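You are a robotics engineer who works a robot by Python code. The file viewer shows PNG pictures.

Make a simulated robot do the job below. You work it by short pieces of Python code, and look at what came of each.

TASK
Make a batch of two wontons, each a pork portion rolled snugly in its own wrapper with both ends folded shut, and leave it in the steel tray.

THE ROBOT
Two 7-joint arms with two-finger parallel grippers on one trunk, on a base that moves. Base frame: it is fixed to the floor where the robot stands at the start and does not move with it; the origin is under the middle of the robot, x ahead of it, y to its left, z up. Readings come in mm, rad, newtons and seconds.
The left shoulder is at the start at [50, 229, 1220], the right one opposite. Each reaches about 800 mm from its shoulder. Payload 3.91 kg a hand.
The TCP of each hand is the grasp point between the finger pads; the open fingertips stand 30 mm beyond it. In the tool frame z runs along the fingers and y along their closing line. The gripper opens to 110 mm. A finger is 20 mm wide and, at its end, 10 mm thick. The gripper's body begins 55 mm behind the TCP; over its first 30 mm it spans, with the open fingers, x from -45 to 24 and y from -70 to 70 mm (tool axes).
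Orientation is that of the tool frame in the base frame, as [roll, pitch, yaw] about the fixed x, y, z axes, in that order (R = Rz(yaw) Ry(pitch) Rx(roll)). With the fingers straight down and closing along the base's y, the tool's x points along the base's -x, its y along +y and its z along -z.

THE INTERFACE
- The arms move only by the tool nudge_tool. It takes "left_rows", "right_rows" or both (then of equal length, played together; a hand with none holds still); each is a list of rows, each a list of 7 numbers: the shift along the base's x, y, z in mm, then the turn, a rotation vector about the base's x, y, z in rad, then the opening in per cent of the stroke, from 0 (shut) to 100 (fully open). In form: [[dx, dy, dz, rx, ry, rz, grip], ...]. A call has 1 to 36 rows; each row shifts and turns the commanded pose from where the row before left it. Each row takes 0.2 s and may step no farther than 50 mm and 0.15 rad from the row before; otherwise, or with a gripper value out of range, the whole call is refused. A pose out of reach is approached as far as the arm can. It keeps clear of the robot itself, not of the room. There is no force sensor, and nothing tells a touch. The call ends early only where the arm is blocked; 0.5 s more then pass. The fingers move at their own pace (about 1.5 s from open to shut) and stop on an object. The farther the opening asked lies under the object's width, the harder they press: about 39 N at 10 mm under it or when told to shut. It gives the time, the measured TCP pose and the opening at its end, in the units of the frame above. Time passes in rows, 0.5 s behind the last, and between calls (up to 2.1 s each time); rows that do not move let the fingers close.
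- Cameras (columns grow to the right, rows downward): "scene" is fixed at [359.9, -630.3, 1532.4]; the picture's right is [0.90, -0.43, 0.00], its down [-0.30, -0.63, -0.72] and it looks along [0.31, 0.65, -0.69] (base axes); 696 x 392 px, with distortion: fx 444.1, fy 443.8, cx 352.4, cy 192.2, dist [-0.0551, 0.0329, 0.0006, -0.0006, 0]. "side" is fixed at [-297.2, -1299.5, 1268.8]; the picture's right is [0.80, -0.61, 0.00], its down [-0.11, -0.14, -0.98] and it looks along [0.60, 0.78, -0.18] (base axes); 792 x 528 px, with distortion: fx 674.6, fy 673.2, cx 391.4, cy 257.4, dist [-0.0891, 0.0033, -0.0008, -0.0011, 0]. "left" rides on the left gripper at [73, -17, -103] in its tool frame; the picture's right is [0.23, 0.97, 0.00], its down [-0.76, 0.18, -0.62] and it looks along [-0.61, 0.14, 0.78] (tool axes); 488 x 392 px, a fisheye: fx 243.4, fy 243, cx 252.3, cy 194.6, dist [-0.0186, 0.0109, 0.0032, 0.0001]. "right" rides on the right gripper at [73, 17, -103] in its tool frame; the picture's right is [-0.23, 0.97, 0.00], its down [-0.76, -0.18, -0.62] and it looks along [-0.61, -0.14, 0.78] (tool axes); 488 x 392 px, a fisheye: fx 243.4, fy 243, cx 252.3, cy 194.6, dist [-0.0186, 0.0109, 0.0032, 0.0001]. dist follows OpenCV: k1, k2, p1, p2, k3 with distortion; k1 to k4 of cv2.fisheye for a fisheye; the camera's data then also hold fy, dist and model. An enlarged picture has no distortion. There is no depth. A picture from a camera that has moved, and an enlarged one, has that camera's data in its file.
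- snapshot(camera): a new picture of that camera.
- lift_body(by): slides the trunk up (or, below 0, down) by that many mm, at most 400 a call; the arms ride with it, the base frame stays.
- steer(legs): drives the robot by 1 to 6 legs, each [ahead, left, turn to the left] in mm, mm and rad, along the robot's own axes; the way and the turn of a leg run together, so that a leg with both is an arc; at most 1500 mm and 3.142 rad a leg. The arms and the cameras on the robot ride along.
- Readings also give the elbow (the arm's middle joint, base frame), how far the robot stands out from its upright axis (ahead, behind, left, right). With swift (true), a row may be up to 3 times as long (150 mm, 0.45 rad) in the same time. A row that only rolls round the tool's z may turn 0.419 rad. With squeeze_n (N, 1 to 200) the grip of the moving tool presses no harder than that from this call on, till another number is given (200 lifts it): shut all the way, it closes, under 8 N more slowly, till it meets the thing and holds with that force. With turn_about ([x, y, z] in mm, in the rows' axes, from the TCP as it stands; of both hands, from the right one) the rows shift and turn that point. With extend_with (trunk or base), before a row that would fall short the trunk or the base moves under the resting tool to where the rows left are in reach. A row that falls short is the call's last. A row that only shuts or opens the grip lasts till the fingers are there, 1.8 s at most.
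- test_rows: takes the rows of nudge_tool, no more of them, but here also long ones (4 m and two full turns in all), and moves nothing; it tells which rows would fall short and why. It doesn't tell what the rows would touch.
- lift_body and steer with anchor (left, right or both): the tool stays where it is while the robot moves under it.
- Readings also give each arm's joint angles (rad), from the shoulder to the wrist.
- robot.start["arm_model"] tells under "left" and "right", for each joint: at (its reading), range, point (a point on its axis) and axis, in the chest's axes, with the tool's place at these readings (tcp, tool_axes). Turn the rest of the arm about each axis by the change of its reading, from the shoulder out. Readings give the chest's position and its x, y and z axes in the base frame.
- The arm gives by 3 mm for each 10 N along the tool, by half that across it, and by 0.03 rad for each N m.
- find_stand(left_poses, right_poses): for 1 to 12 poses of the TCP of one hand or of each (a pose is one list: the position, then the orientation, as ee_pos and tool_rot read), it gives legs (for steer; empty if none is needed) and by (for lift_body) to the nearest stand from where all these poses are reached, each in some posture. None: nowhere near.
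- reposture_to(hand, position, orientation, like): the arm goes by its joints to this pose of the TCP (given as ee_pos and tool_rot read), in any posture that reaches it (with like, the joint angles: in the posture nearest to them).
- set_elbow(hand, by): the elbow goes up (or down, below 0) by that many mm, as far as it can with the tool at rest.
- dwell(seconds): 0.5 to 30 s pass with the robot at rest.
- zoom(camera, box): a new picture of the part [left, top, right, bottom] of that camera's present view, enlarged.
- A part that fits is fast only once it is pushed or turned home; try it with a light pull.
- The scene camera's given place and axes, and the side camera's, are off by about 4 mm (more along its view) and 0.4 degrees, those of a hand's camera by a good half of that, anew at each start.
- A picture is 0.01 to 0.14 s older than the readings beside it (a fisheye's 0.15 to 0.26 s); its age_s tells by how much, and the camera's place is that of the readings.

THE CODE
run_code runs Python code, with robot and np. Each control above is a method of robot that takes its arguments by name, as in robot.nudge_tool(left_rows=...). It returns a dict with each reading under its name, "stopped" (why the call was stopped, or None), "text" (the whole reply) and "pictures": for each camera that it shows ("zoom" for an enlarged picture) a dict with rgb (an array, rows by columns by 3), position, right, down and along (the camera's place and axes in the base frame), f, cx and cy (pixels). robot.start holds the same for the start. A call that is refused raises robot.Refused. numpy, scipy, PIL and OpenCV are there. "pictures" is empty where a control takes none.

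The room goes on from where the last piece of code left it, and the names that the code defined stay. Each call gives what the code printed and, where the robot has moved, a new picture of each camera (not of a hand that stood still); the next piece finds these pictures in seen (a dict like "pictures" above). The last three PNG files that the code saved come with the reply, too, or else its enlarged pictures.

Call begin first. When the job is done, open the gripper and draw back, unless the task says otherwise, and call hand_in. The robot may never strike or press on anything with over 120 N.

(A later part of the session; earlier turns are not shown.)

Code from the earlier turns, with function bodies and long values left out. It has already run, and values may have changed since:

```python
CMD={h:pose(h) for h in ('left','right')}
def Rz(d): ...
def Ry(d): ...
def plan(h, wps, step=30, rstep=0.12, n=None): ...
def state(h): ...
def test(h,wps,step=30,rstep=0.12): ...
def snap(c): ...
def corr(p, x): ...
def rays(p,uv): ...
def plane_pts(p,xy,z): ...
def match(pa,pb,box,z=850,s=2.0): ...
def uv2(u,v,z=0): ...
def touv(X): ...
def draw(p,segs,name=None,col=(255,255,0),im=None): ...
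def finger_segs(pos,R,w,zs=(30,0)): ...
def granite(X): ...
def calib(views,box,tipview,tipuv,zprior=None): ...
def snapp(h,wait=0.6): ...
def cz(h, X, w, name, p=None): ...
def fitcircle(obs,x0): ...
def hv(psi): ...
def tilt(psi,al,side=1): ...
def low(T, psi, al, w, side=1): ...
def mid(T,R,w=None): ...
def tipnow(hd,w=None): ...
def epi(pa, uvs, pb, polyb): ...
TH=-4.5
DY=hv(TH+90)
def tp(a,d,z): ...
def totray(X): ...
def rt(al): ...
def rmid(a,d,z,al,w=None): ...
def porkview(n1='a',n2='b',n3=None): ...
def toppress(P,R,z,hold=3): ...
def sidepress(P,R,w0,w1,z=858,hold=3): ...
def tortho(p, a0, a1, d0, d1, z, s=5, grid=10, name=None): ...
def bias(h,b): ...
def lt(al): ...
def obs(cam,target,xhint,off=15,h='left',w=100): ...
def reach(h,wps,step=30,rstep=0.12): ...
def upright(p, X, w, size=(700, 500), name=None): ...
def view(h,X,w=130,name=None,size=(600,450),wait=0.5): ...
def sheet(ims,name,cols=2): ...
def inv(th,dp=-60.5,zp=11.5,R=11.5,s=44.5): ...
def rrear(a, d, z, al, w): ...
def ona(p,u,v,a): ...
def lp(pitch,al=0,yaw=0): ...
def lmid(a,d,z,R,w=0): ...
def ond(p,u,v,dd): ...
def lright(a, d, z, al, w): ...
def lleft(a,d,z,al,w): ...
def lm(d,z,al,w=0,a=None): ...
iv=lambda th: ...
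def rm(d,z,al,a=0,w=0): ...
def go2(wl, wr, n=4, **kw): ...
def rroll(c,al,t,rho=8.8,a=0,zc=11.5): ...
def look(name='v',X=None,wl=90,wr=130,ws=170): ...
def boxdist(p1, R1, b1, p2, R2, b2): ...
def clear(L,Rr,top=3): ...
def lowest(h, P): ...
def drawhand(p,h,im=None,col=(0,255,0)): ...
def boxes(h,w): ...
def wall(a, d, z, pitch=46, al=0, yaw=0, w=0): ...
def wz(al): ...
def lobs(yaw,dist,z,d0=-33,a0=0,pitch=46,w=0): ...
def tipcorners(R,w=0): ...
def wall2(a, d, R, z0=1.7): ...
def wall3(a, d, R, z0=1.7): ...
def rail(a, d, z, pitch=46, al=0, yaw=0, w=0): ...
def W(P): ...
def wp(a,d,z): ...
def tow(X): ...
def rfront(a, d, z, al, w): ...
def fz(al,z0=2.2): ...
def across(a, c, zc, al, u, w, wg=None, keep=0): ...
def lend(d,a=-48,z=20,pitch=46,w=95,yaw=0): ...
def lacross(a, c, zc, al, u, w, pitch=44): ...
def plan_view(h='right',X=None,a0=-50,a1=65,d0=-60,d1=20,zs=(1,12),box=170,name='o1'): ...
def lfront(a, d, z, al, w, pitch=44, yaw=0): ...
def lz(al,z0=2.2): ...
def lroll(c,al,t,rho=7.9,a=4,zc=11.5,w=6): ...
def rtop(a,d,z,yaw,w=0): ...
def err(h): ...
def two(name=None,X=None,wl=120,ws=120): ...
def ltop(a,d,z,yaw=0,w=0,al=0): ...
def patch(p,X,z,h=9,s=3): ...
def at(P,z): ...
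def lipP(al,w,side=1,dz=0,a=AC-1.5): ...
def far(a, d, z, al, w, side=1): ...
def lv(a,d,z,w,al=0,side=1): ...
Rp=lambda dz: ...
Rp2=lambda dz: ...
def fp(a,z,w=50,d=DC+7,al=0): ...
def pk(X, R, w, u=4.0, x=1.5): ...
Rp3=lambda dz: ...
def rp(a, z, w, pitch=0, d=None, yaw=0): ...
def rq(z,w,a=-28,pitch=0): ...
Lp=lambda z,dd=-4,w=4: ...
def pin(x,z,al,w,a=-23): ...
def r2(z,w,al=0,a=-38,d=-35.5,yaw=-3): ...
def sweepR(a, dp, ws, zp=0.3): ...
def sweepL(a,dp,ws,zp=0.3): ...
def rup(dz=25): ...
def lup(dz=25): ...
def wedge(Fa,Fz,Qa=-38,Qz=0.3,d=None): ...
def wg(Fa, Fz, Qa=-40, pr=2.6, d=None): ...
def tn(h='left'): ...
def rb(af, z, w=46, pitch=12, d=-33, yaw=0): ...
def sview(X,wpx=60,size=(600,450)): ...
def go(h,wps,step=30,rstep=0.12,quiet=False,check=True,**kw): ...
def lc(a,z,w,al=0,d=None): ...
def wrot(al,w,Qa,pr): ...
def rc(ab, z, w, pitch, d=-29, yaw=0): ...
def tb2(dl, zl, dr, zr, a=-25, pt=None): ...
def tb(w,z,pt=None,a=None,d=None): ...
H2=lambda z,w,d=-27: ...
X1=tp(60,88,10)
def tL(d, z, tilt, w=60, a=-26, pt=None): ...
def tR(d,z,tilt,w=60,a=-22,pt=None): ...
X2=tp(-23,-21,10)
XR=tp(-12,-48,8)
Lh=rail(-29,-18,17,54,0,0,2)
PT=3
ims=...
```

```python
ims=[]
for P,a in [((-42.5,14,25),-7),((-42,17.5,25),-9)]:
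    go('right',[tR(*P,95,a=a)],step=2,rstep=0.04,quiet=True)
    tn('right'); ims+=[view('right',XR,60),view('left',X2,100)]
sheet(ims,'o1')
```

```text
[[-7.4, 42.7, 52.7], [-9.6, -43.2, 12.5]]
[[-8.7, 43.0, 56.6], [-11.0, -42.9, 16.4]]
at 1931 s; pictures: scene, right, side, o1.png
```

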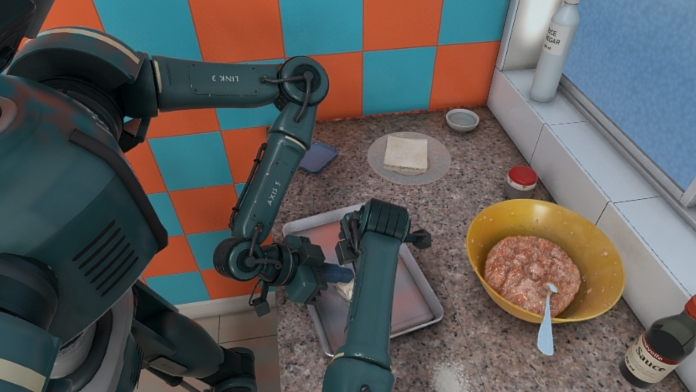

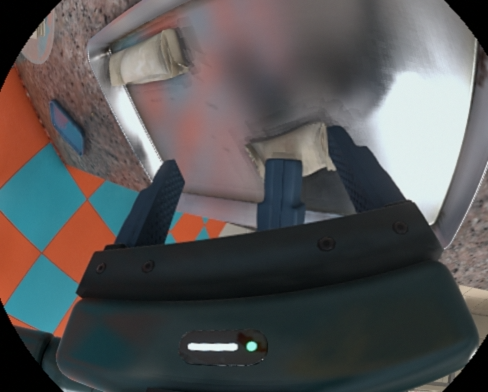

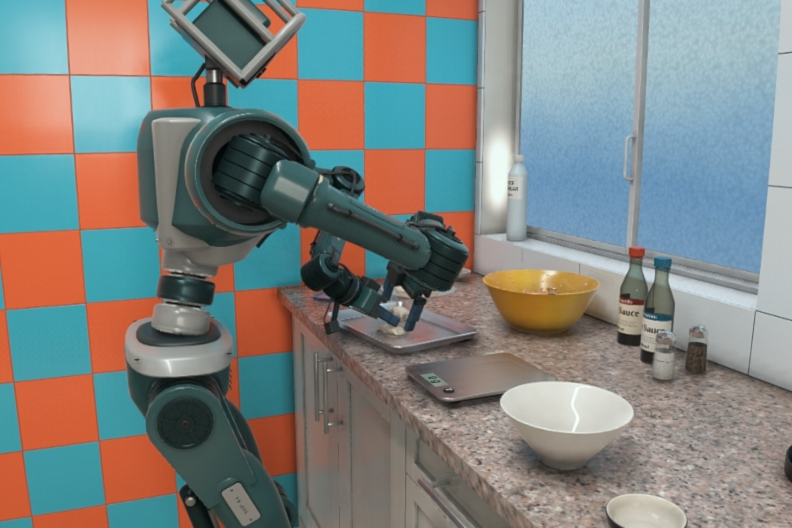

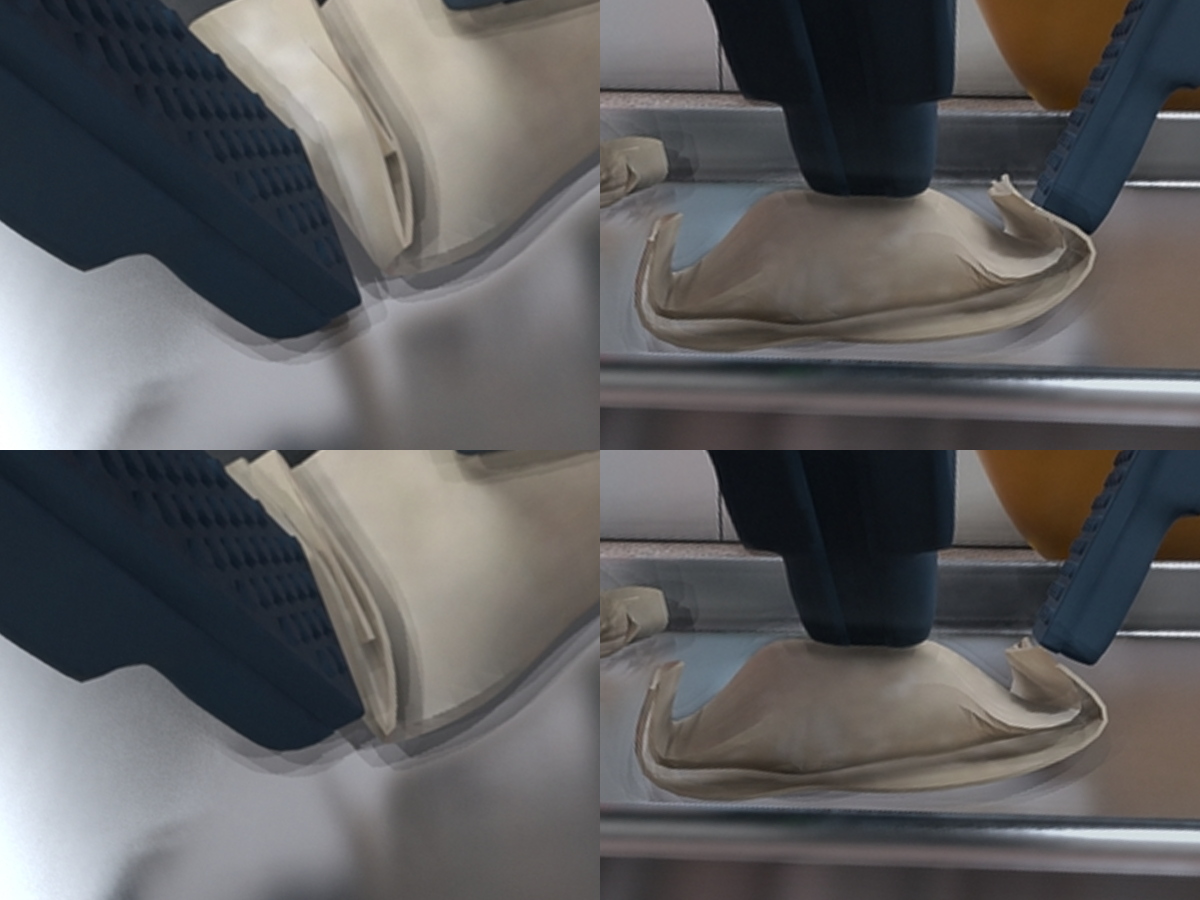

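```python
def tE(side,a,d,z,tilt,w=72,yaw=0,pt=None):
    # right hand by the pad edge of one finger at (a,d,z); side=+1 left finger (body leans to +d), -1 right finger
    al=-tilt*side
    R=Rz(TH+yaw)*Ry(PT if pt is None else pt)*Rz(-TH)*rt(al)
    y=R.apply([0,1,0]); y=y*np.sign(y@DY)
    return mid(tp(a+1.5,d-1.4,z)-side*y*w/2,R,w)
P=tE(-1,-11,-43,17,25,95); print(np.round(P[0]-CMD['right'][0],1),(P[1]*CMD['right'][1].inv()).magnitude())
ims=[]
for P in [(-11,-41,16,25,95,8),(-12,-40,12.5,25,95,12),(-12,-41,9.5,22,95,12)]:
    print(clear(CMD['left'][:2]+(2,) if isinstance(CMD['left'],tuple) else (CMD['left'][0],CMD['left'][1],2),tE(-1,*P),1))
    go('right',[tE(-1,*P)],step=2,rstep=0.04,quiet=True)
    tn('right'); ims+=[view('right',XR,60),view('left',X2,100)]
sheet(ims,'o1')
```

```text
[-0.3 -0.6 -0.5] 5.562622843188746e-17
[(16.2, 'box', 'box')]
[[-20.1, 43.3, 55.1], [-10.9, -42.1, 14.7]]
[(13.9, 'box', 'box')]
[[-27.1, 44.0, 52.0], [-11.7, -40.4, 11.5]]
[(11.2, 'box', 'box')]
[[-28.9, 44.4, 43.8], [-13.0, -42.1, 8.1]]
at 1937 s; pictures: scene, right, side, o1.png
```

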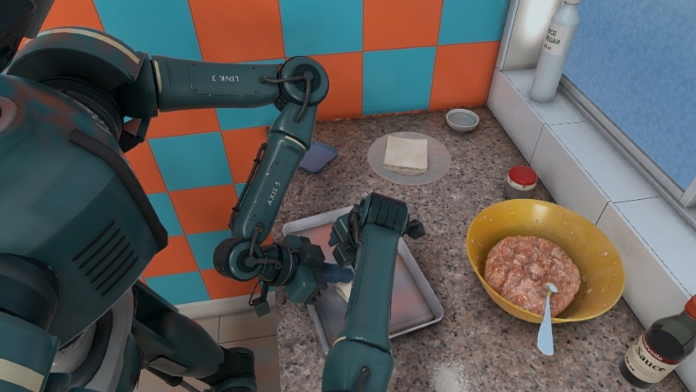

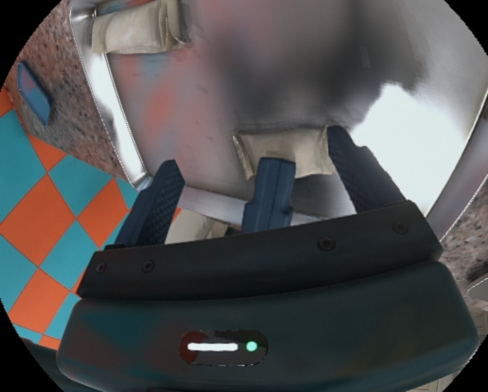

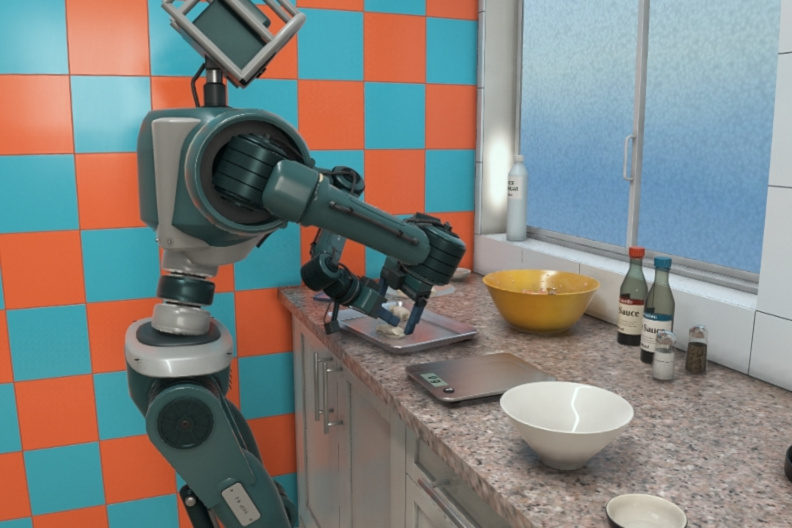

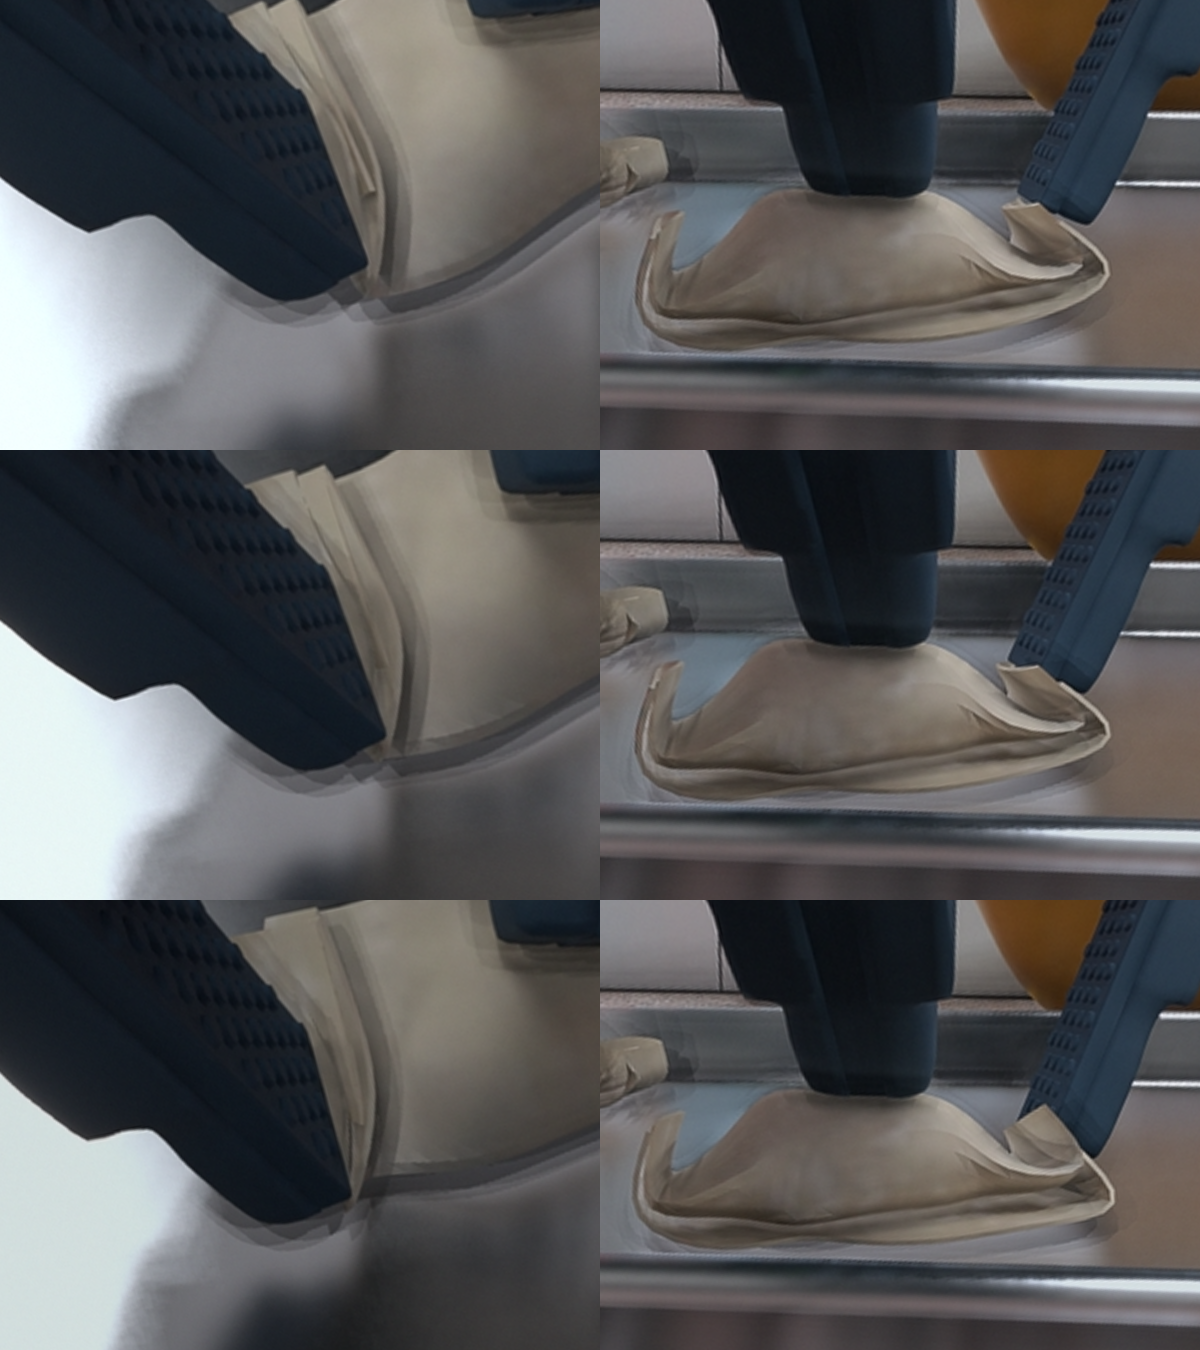

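```python
go('right',[tE(-1,-12,-42,7.5,18,95,12)],step=2,rstep=0.04,quiet=True); tn('right')
ims=[view('left',X2,100)]
go('right',[tE(-1,-12,-41,14,20,95,12),tE(-1,-8,-44,30,15,95,8),tE(-1,-8,-100,40,0,100,0)],step=6,rstep=0.05,quiet=True)
go('left',[rail(-30,-18,30,54,0,0,2)],step=4,quiet=True)
go('left',[rail(-70,-22,36,52,0,0,2),rail(-70,-22,36,52,0,0,90)],step=15,quiet=True)
ims+=[view('left',X2,110),view('right',X2,110),sview(X2,60)]
sheet(ims,'o1')
```

```text
[[-29.7, 45.0, 36.3], [-12.9, -43.4, 6.1]]
at 1945 s; pictures: scene, right, left, side, o1.png
```

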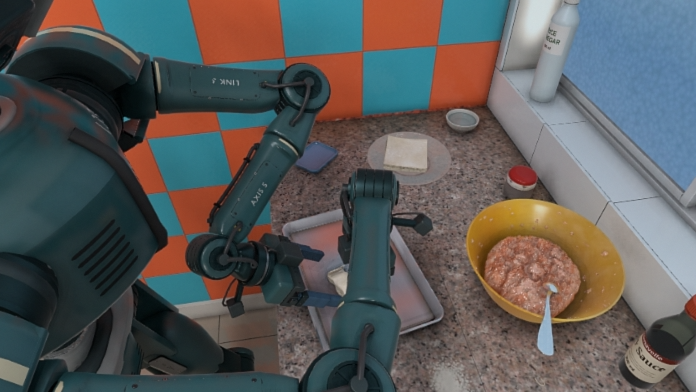

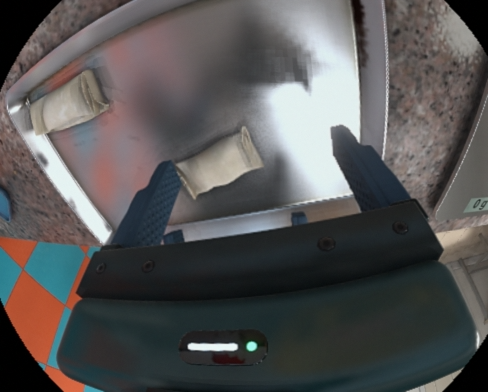

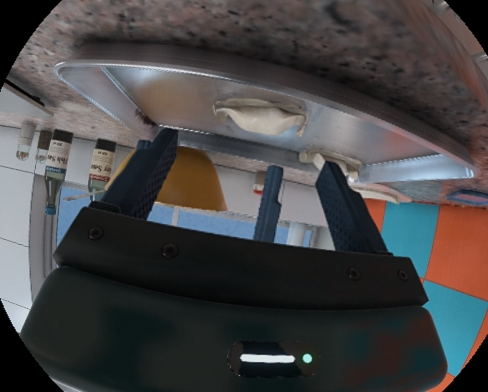

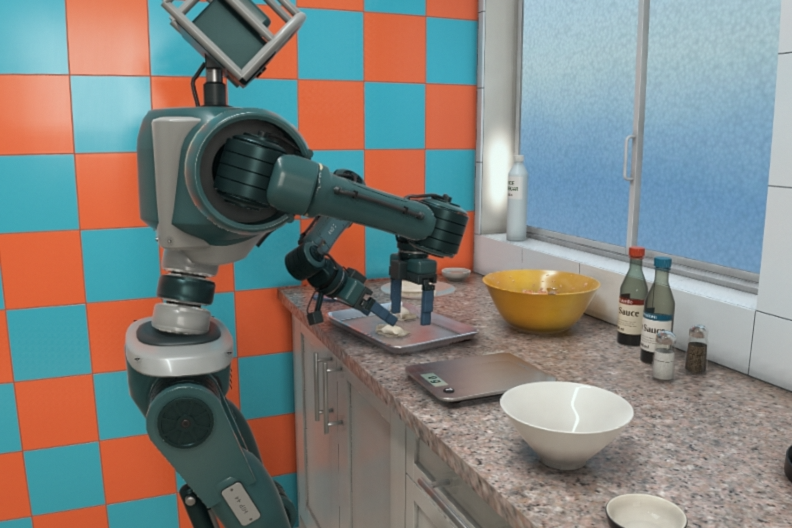

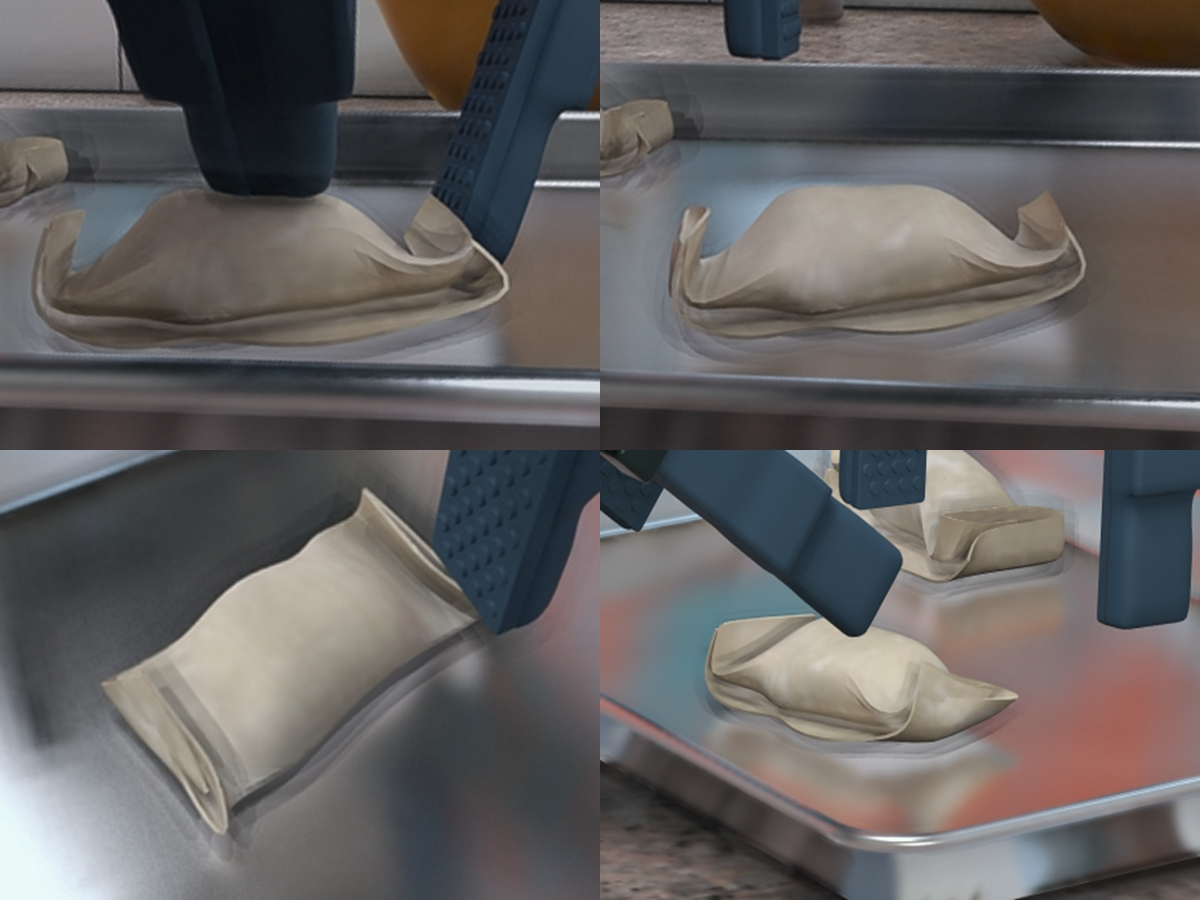

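```python
print(reach('right',[tb2(100,45,0,45,a=15,pt=0)],30,0.12)[0])
go('right',[tb2(100,45,0,45,a=15,pt=0)],step=20,quiet=True)
z=plan_view('right',a0=20,a1=100,d0=35,d1=140,zs=(2,14),box=190,name='o2')
sheet([view('right',X1,110),view('left',X1,110),sview(X1,50)],'o1')
```

```text
True
cam [ 86.  29. 175.]
at 1949 s; pictures: scene, right, side, o2.png, o1.png
```

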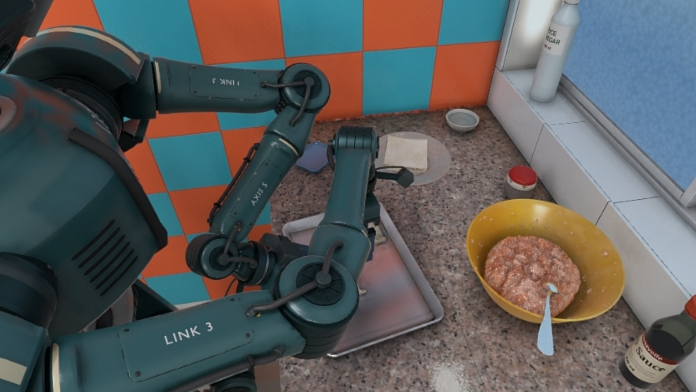

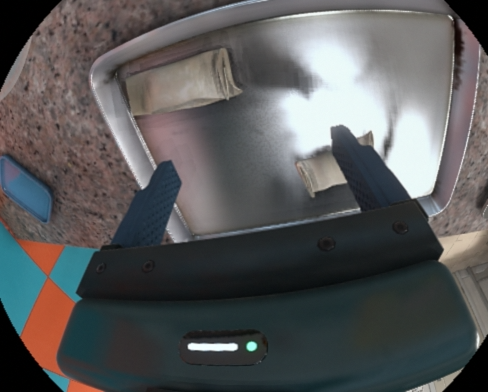

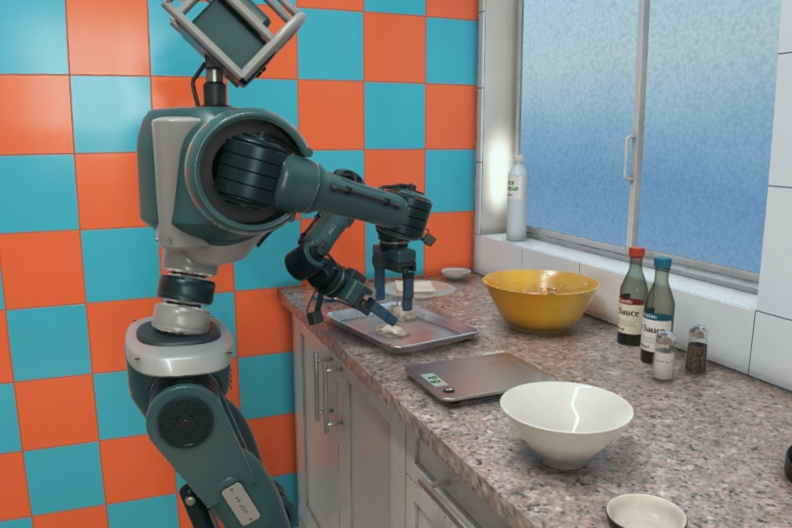

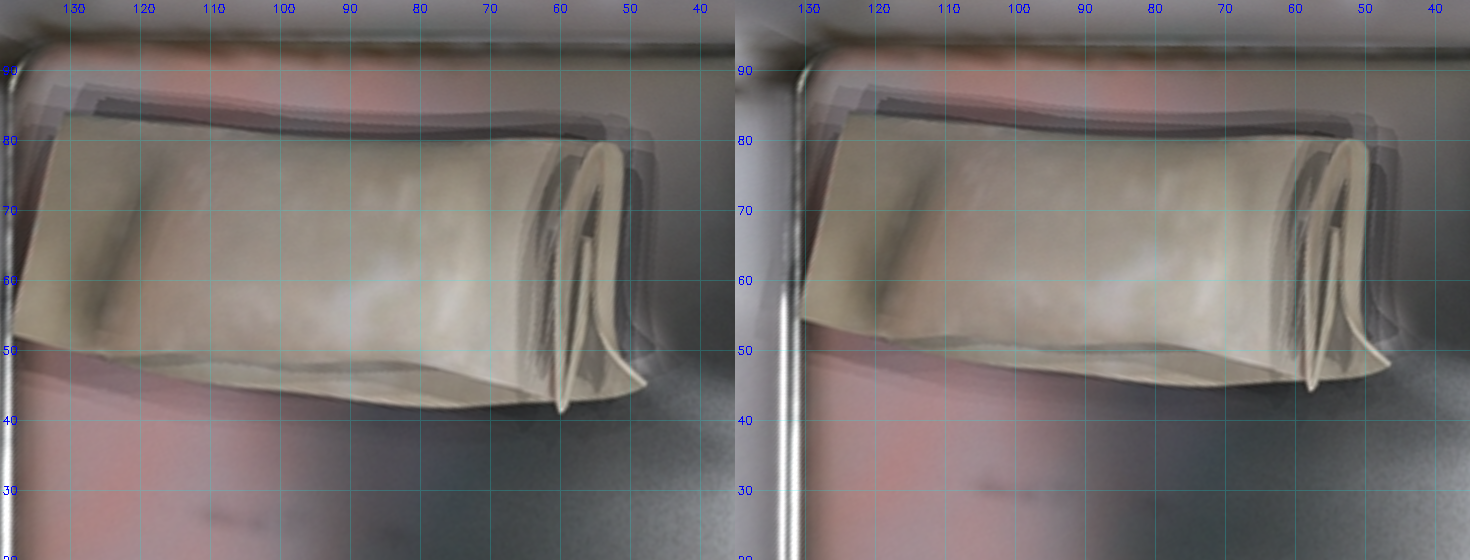

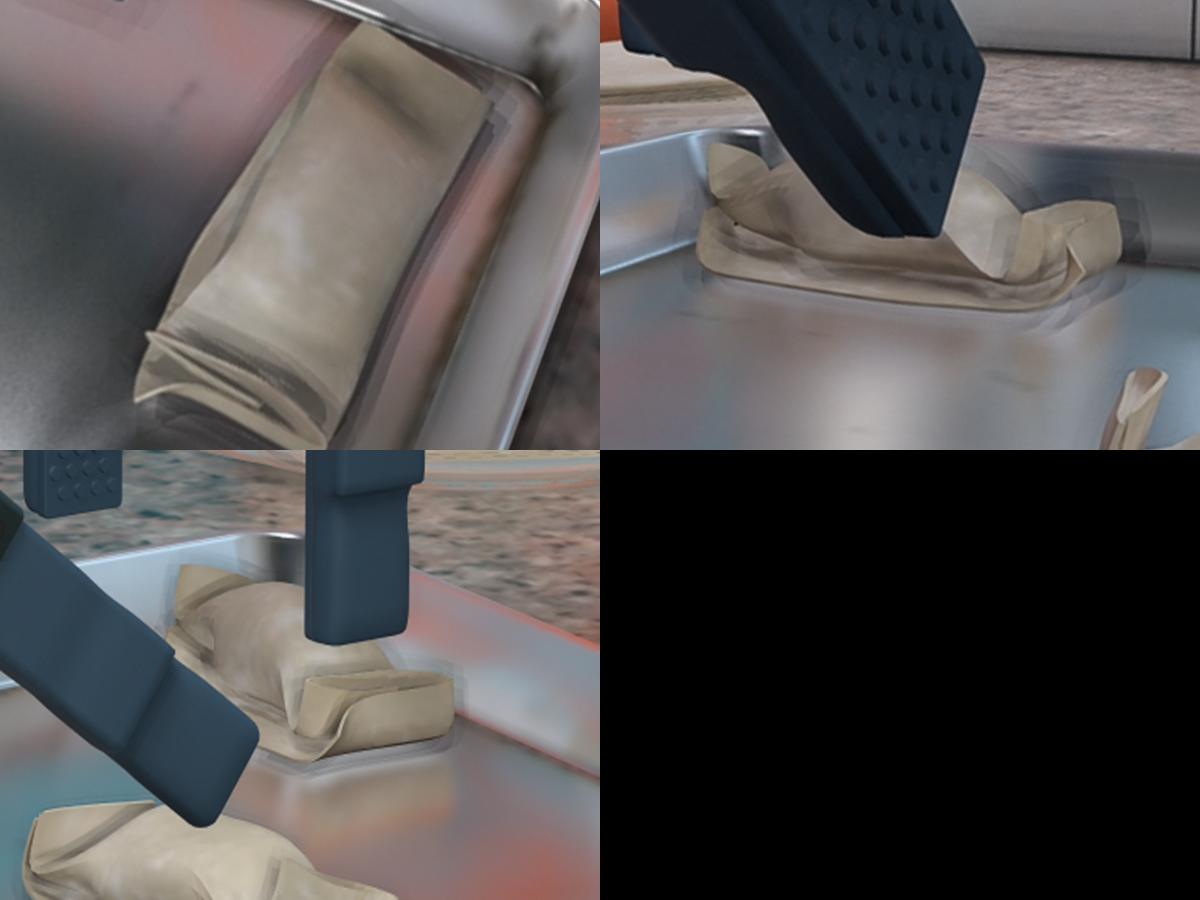

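```python
G=globals()
print([k for k,v in G.items() if not k.startswith('_') and not callable(v) and k.isupper()])
for k in G:
    if 'wall' in k.lower(): print(k,G[k])
print(tp(62,88,0), tp(0,136,0))
```

```text
['Z', 'S', 'ST', 'GR', 'CMD', 'DOWN', 'V', 'HD', 'D0', 'CV', 'R', 'XC', 'A', 'B', 'PL', 'UP', 'C', 'T', 'T1', 'T2', 'R0', 'K3', 'H1', 'B1', 'E', 'RH', 'EM', 'TH', 'RD', 'R1', 'TC', 'AX', 'DY', 'ZT', 'X', 'P1', 'P2', 'P', 'RL', 'RP', 'RP2', 'RL0', 'CAML', 'CAMR', 'OB', 'F', 'F2', 'F3', 'A0', 'RT', 'L', 'V0', 'V1', 'RA', 'WF', 'V2', 'PC', 'C0', 'PS', 'P0', 'A_', 'B_', 'M_', 'PG', 'X1', 'XP', 'DC', 'AE', 'AC', 'XL', 'A1', 'BL', 'XR', 'RK', 'XG', 'YW', 'XT', 'ROBS', 'TOL', 'D2', 'LOBS', 'A2', 'PT', 'HOLD', 'X2', 'G']
wall <function wall at 0x7ffb52bfce00>
wall2 <function wall2 at 0x7ffb52bf44a0>
wall3 <function wall3 at 0x7ffb52bf4ea0>
[ 646.713 -105.136  852.   ] [588.67  -52.419 852.   ]
at 1949 s; pictures: none, as the robot has not moved
```

```python
go('right',[rp(-22,42,100,3,-20,15)],step=20,quiet=True)
z=plan_view('right',a0=-60,a1=15,d0=-70,d1=30,zs=(6,15),box=190,name='o2')
tn('right')
```

```text
cam [ 57. -18. 169.]
[[-37.6, 28.6, 41.3], [-12.2, -68.5, 41.2]]
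at 1950 s; pictures: scene, right, side, o2.png
```

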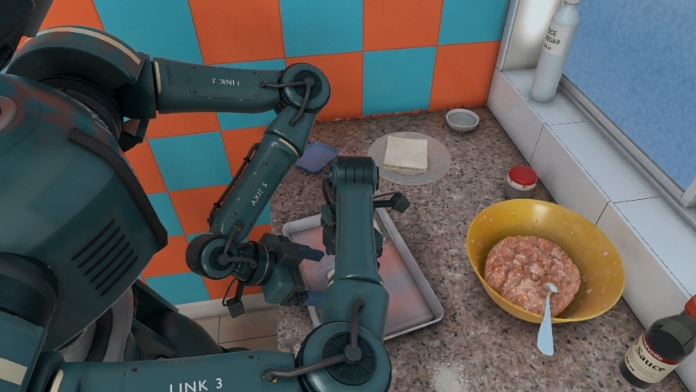

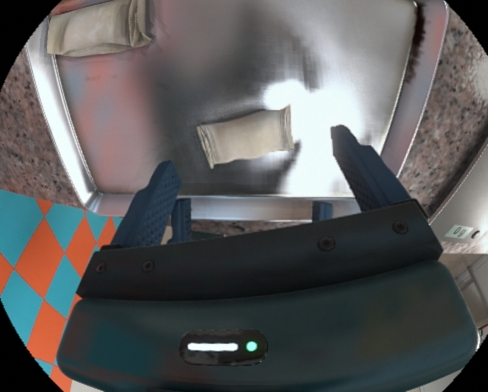

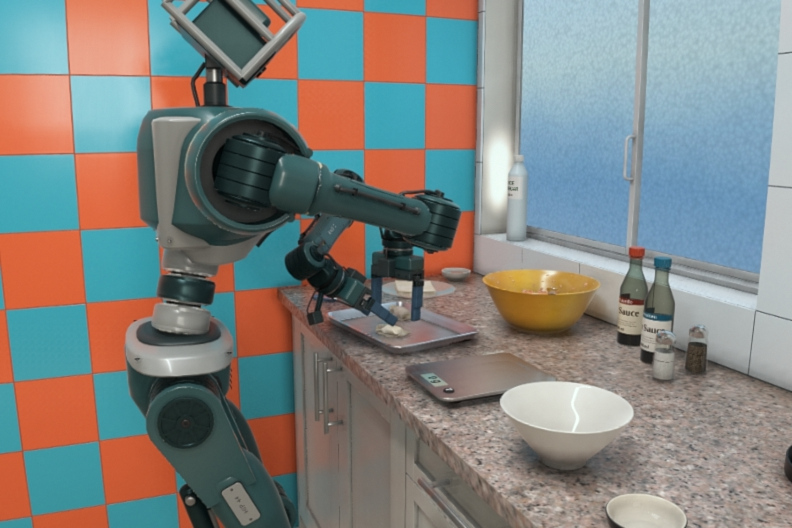

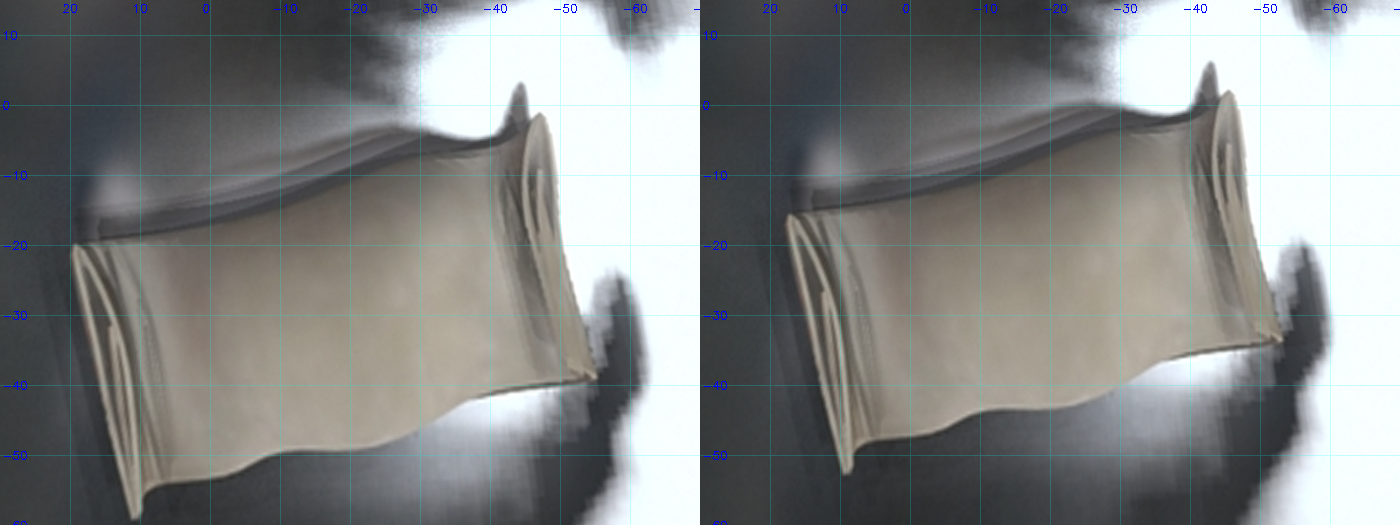

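```python
go('left',[rail(-85,-22,42,52,0,0,90)],step=15,quiet=True)
def gp(a,d,z,w,yaw,pt=0): return rp(a+2,z+0.6,w,pt,d-0.6,yaw)
print(clear((CMD['left'][0],CMD['left'][1],90),gp(-27.5,-17.5,2.5,84,13),2))
go('right',[gp(-27.5,-17.5,30,84,13),gp(-27.5,-17.5,2.8,84,13)],step=8,quiet=True); tn('right')
go('right',[gp(-27.5,-17.5,2.8,72,13)],quiet=True)
i0=view('right',X2,110)
go('right',[gp(-27.5,-17.5,2.8,67,13)],quiet=True)
go('right',[gp(-27.5,-17.5,2.8,62.5,13)],quiet=True); tn('right')
sheet([i0,view('right',X2,110),view('left',X2,110),sview(X2,60)],'o1')
```

```text
[(24.3, 'tipA', 'fB'), (30.1, 'fA', 'body')]
[[-37.7, 23.9, 2.2], [-18.9, -57.8, 1.6]]
[[-35.1, 12.4, 2.1], [-21.6, -46.3, 1.7]]
at 1956 s; pictures: scene, right, left, side, o1.png
```

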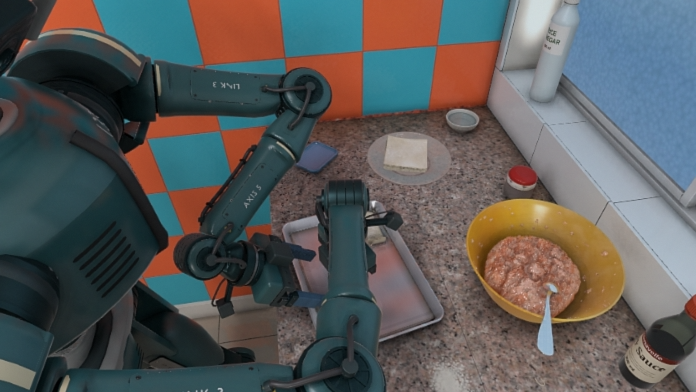

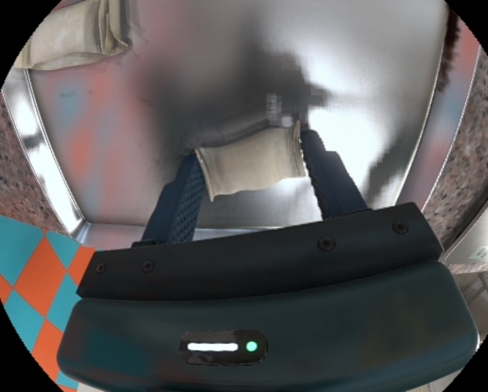

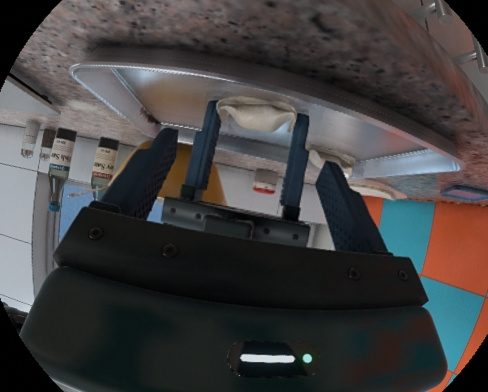

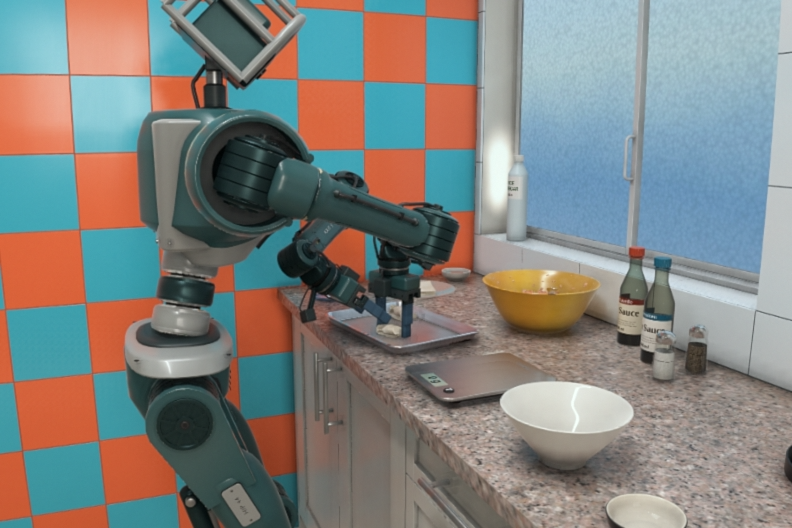

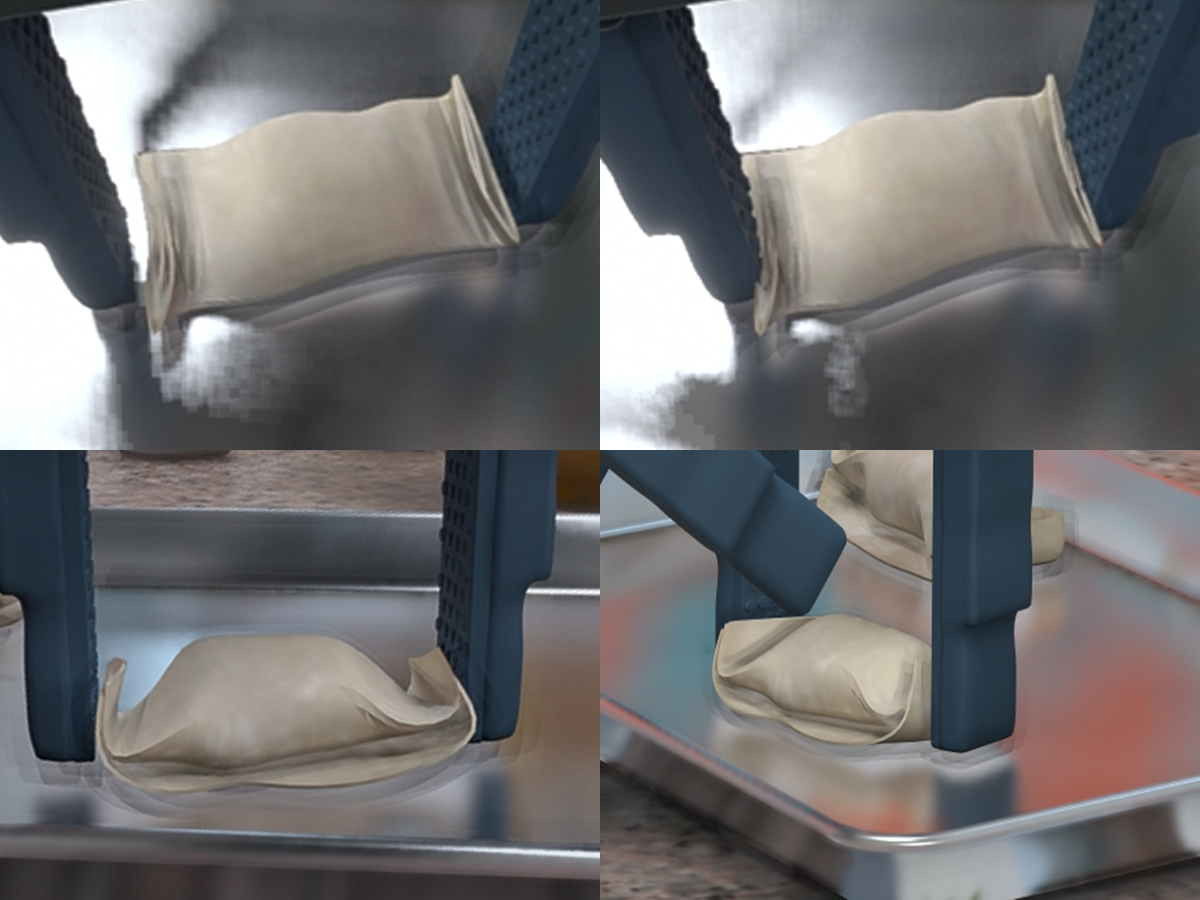

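```python
go('right',[gp(-10,-28,4,None,10)],step=3,quiet=True); tn('right')
Xm=tp(-10,-28,10)
sheet([view('right',Xm,110),sview(Xm,60)],'o1')
```

```text
[[-15.1, 3.3, 4.0], [-4.4, -58.1, 3.8]]
at 1959 s; pictures: scene, right, side, o1.png
```

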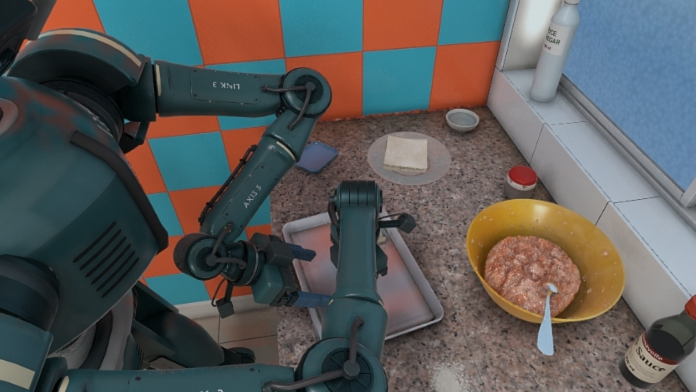

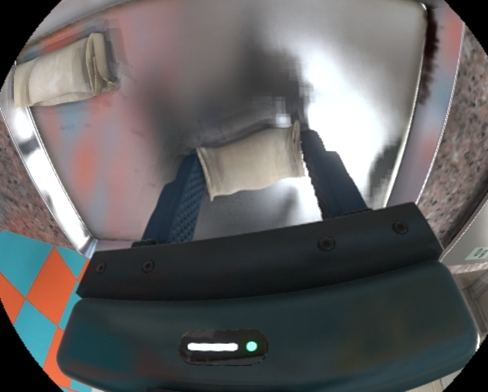

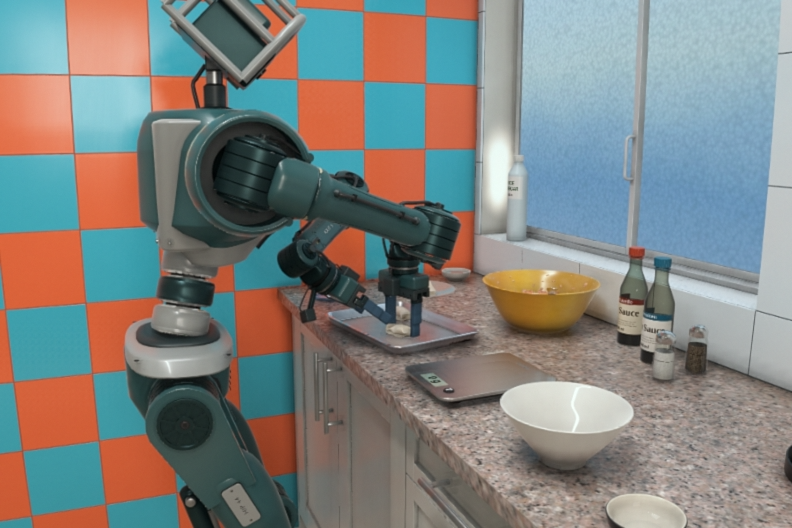

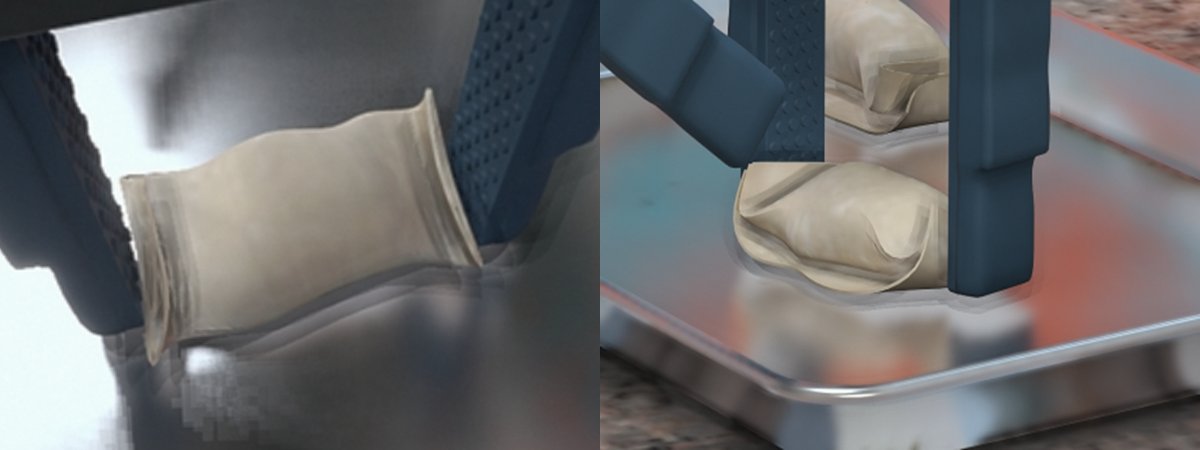

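```python
go('right',[gp(52,-72,3.8,None,0),gp(52,-72,2.8,None,0)],step=4,quiet=True); tn('right')
go('right',[gp(52,-72,2.8,72,0)],quiet=True)
go('right',[gp(52,-72,2.8,82,0),gp(52,-72,40,82,0)],step=8,quiet=True)
XW2=tp(52,-72,10)
sheet([view('right',XW2,110),sview(XW2,60),view('left',XW2,110)],'o1')
for P in [rail(55,88,35,54,0,0,44),rail(55,88,35,40,0,0,44),rail(58,88,9,40,0,0,44)]:
    print(reach('left',[rail(-40,40,50,50,0,0,44),P],30,0.12)[0], lowest('left',P))
```

```text
[[52.0, -39.8, 2.7], [51.9, -102.1, 2.5]]
True [('tipA', [55.0, 110.0, 35.0]), ('tipB', [55.0, 56.0, 35.0]), ('fA', [37.9, 110.0, 45.5]), ('fB', [37.9, 51.0, 45.5]), ('body', [-22.9, 35.0, 72.4]), ('box', [5.1, 70.0, 112.7]), ('back', [-70.9, 46.0, 86.3]), ('cam', [-97.0, 55.0, 43.5])]
True [('tipA', [55.0, 110.0, 35.0]), ('tipB', [55.0, 56.0, 35.0]), ('fA', [41.0, 110.0, 49.4]), ('fB', [41.0, 51.0, 49.4]), ('body', [-11.5, 35.0, 90.2]), ('box', [25.4, 70.0, 122.4]), ('back', [-54.7, 46.0, 115.2]), ('cam', [-90.5, 55.0, 80.0])]
True [('tipA', [58.0, 110.0, 9.0]), ('tipB', [58.0, 56.0, 9.0]), ('fA', [44.0, 110.0, 23.4]), ('fB', [44.0, 51.0, 23.4]), ('body', [-8.5, 35.0, 64.2]), ('box', [28.4, 70.0, 96.4]), ('back', [-51.7, 46.0, 89.2]), ('cam', [-87.5, 55.0, 54.0])]
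at 1967 s; pictures: scene, right, side, o1.png
```

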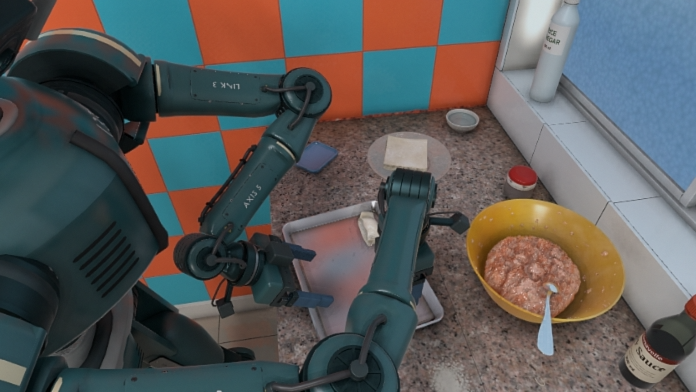

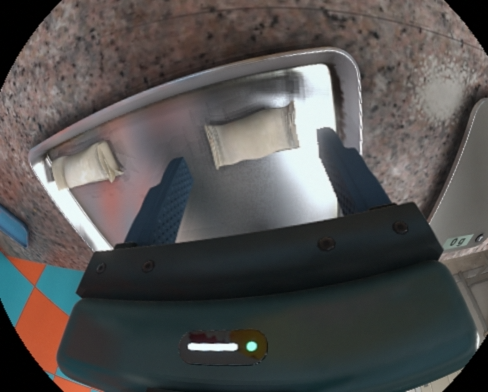

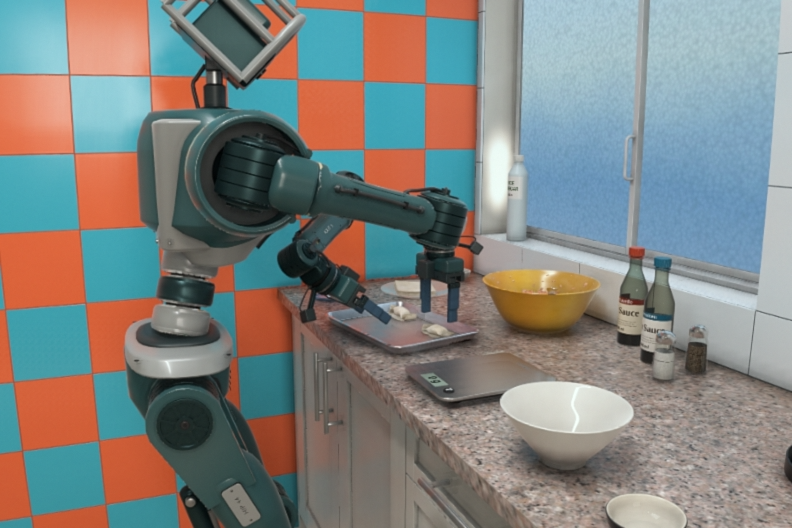

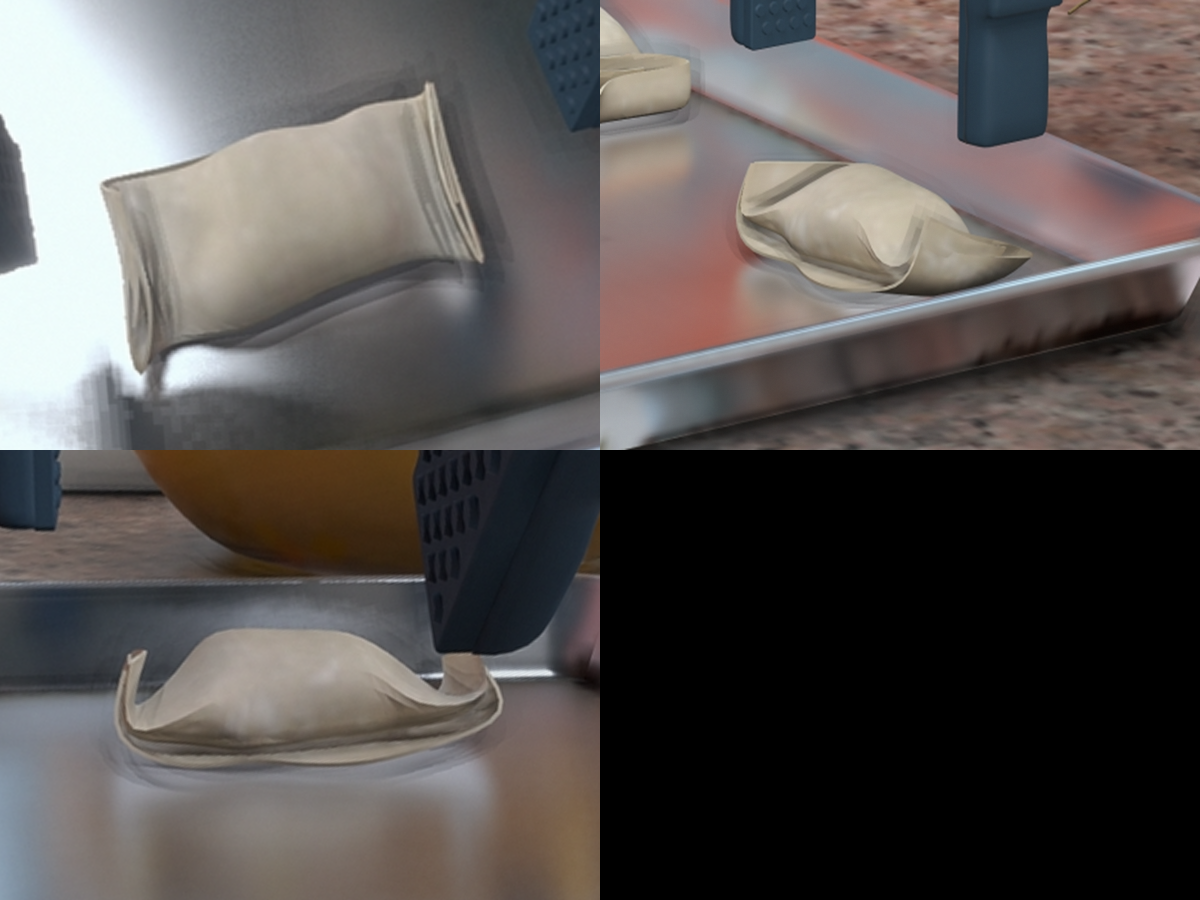

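```python
go('right',[gp(40,-60,60,82,0)],step=15,quiet=True)
go('left',[rail(-50,30,45,45,0,0,42)],step=20)
go('left',[rail(10,70,40,40,0,0,42)],step=20)
print(clear((CMD['right'][0],CMD['right'][1],82),rail(60,89,30,40,0,0,42),1) , clear(rail(60,89,30,40,0,0,42),(CMD['right'][0],CMD['right'][1],82),1))
```

```text
left pos [ 518.6 -150.8  925.4] err [2.543 2.232 0.469] rerr [-0.005  0.003 -0.001] w 41.9 q [ 1.48  0.49 -2.21  2.39  0.39 -1.71  2.32] elb [562.3, 70.2, 1181.8]
left pos [ 585.3 -117.4  921.4] err [3.808 0.658 0.312] rerr [-0.008  0.006 -0.002] w 41.9 q [ 1.58  0.76 -2.2   2.29  0.45 -1.38  2.07] elb [541.9, 148.6, 1209.4]
[(40.6, 'fB', 'body')] [(40.6, 'body', 'fB')]
at 1970 s; pictures: scene, right, left, side
```

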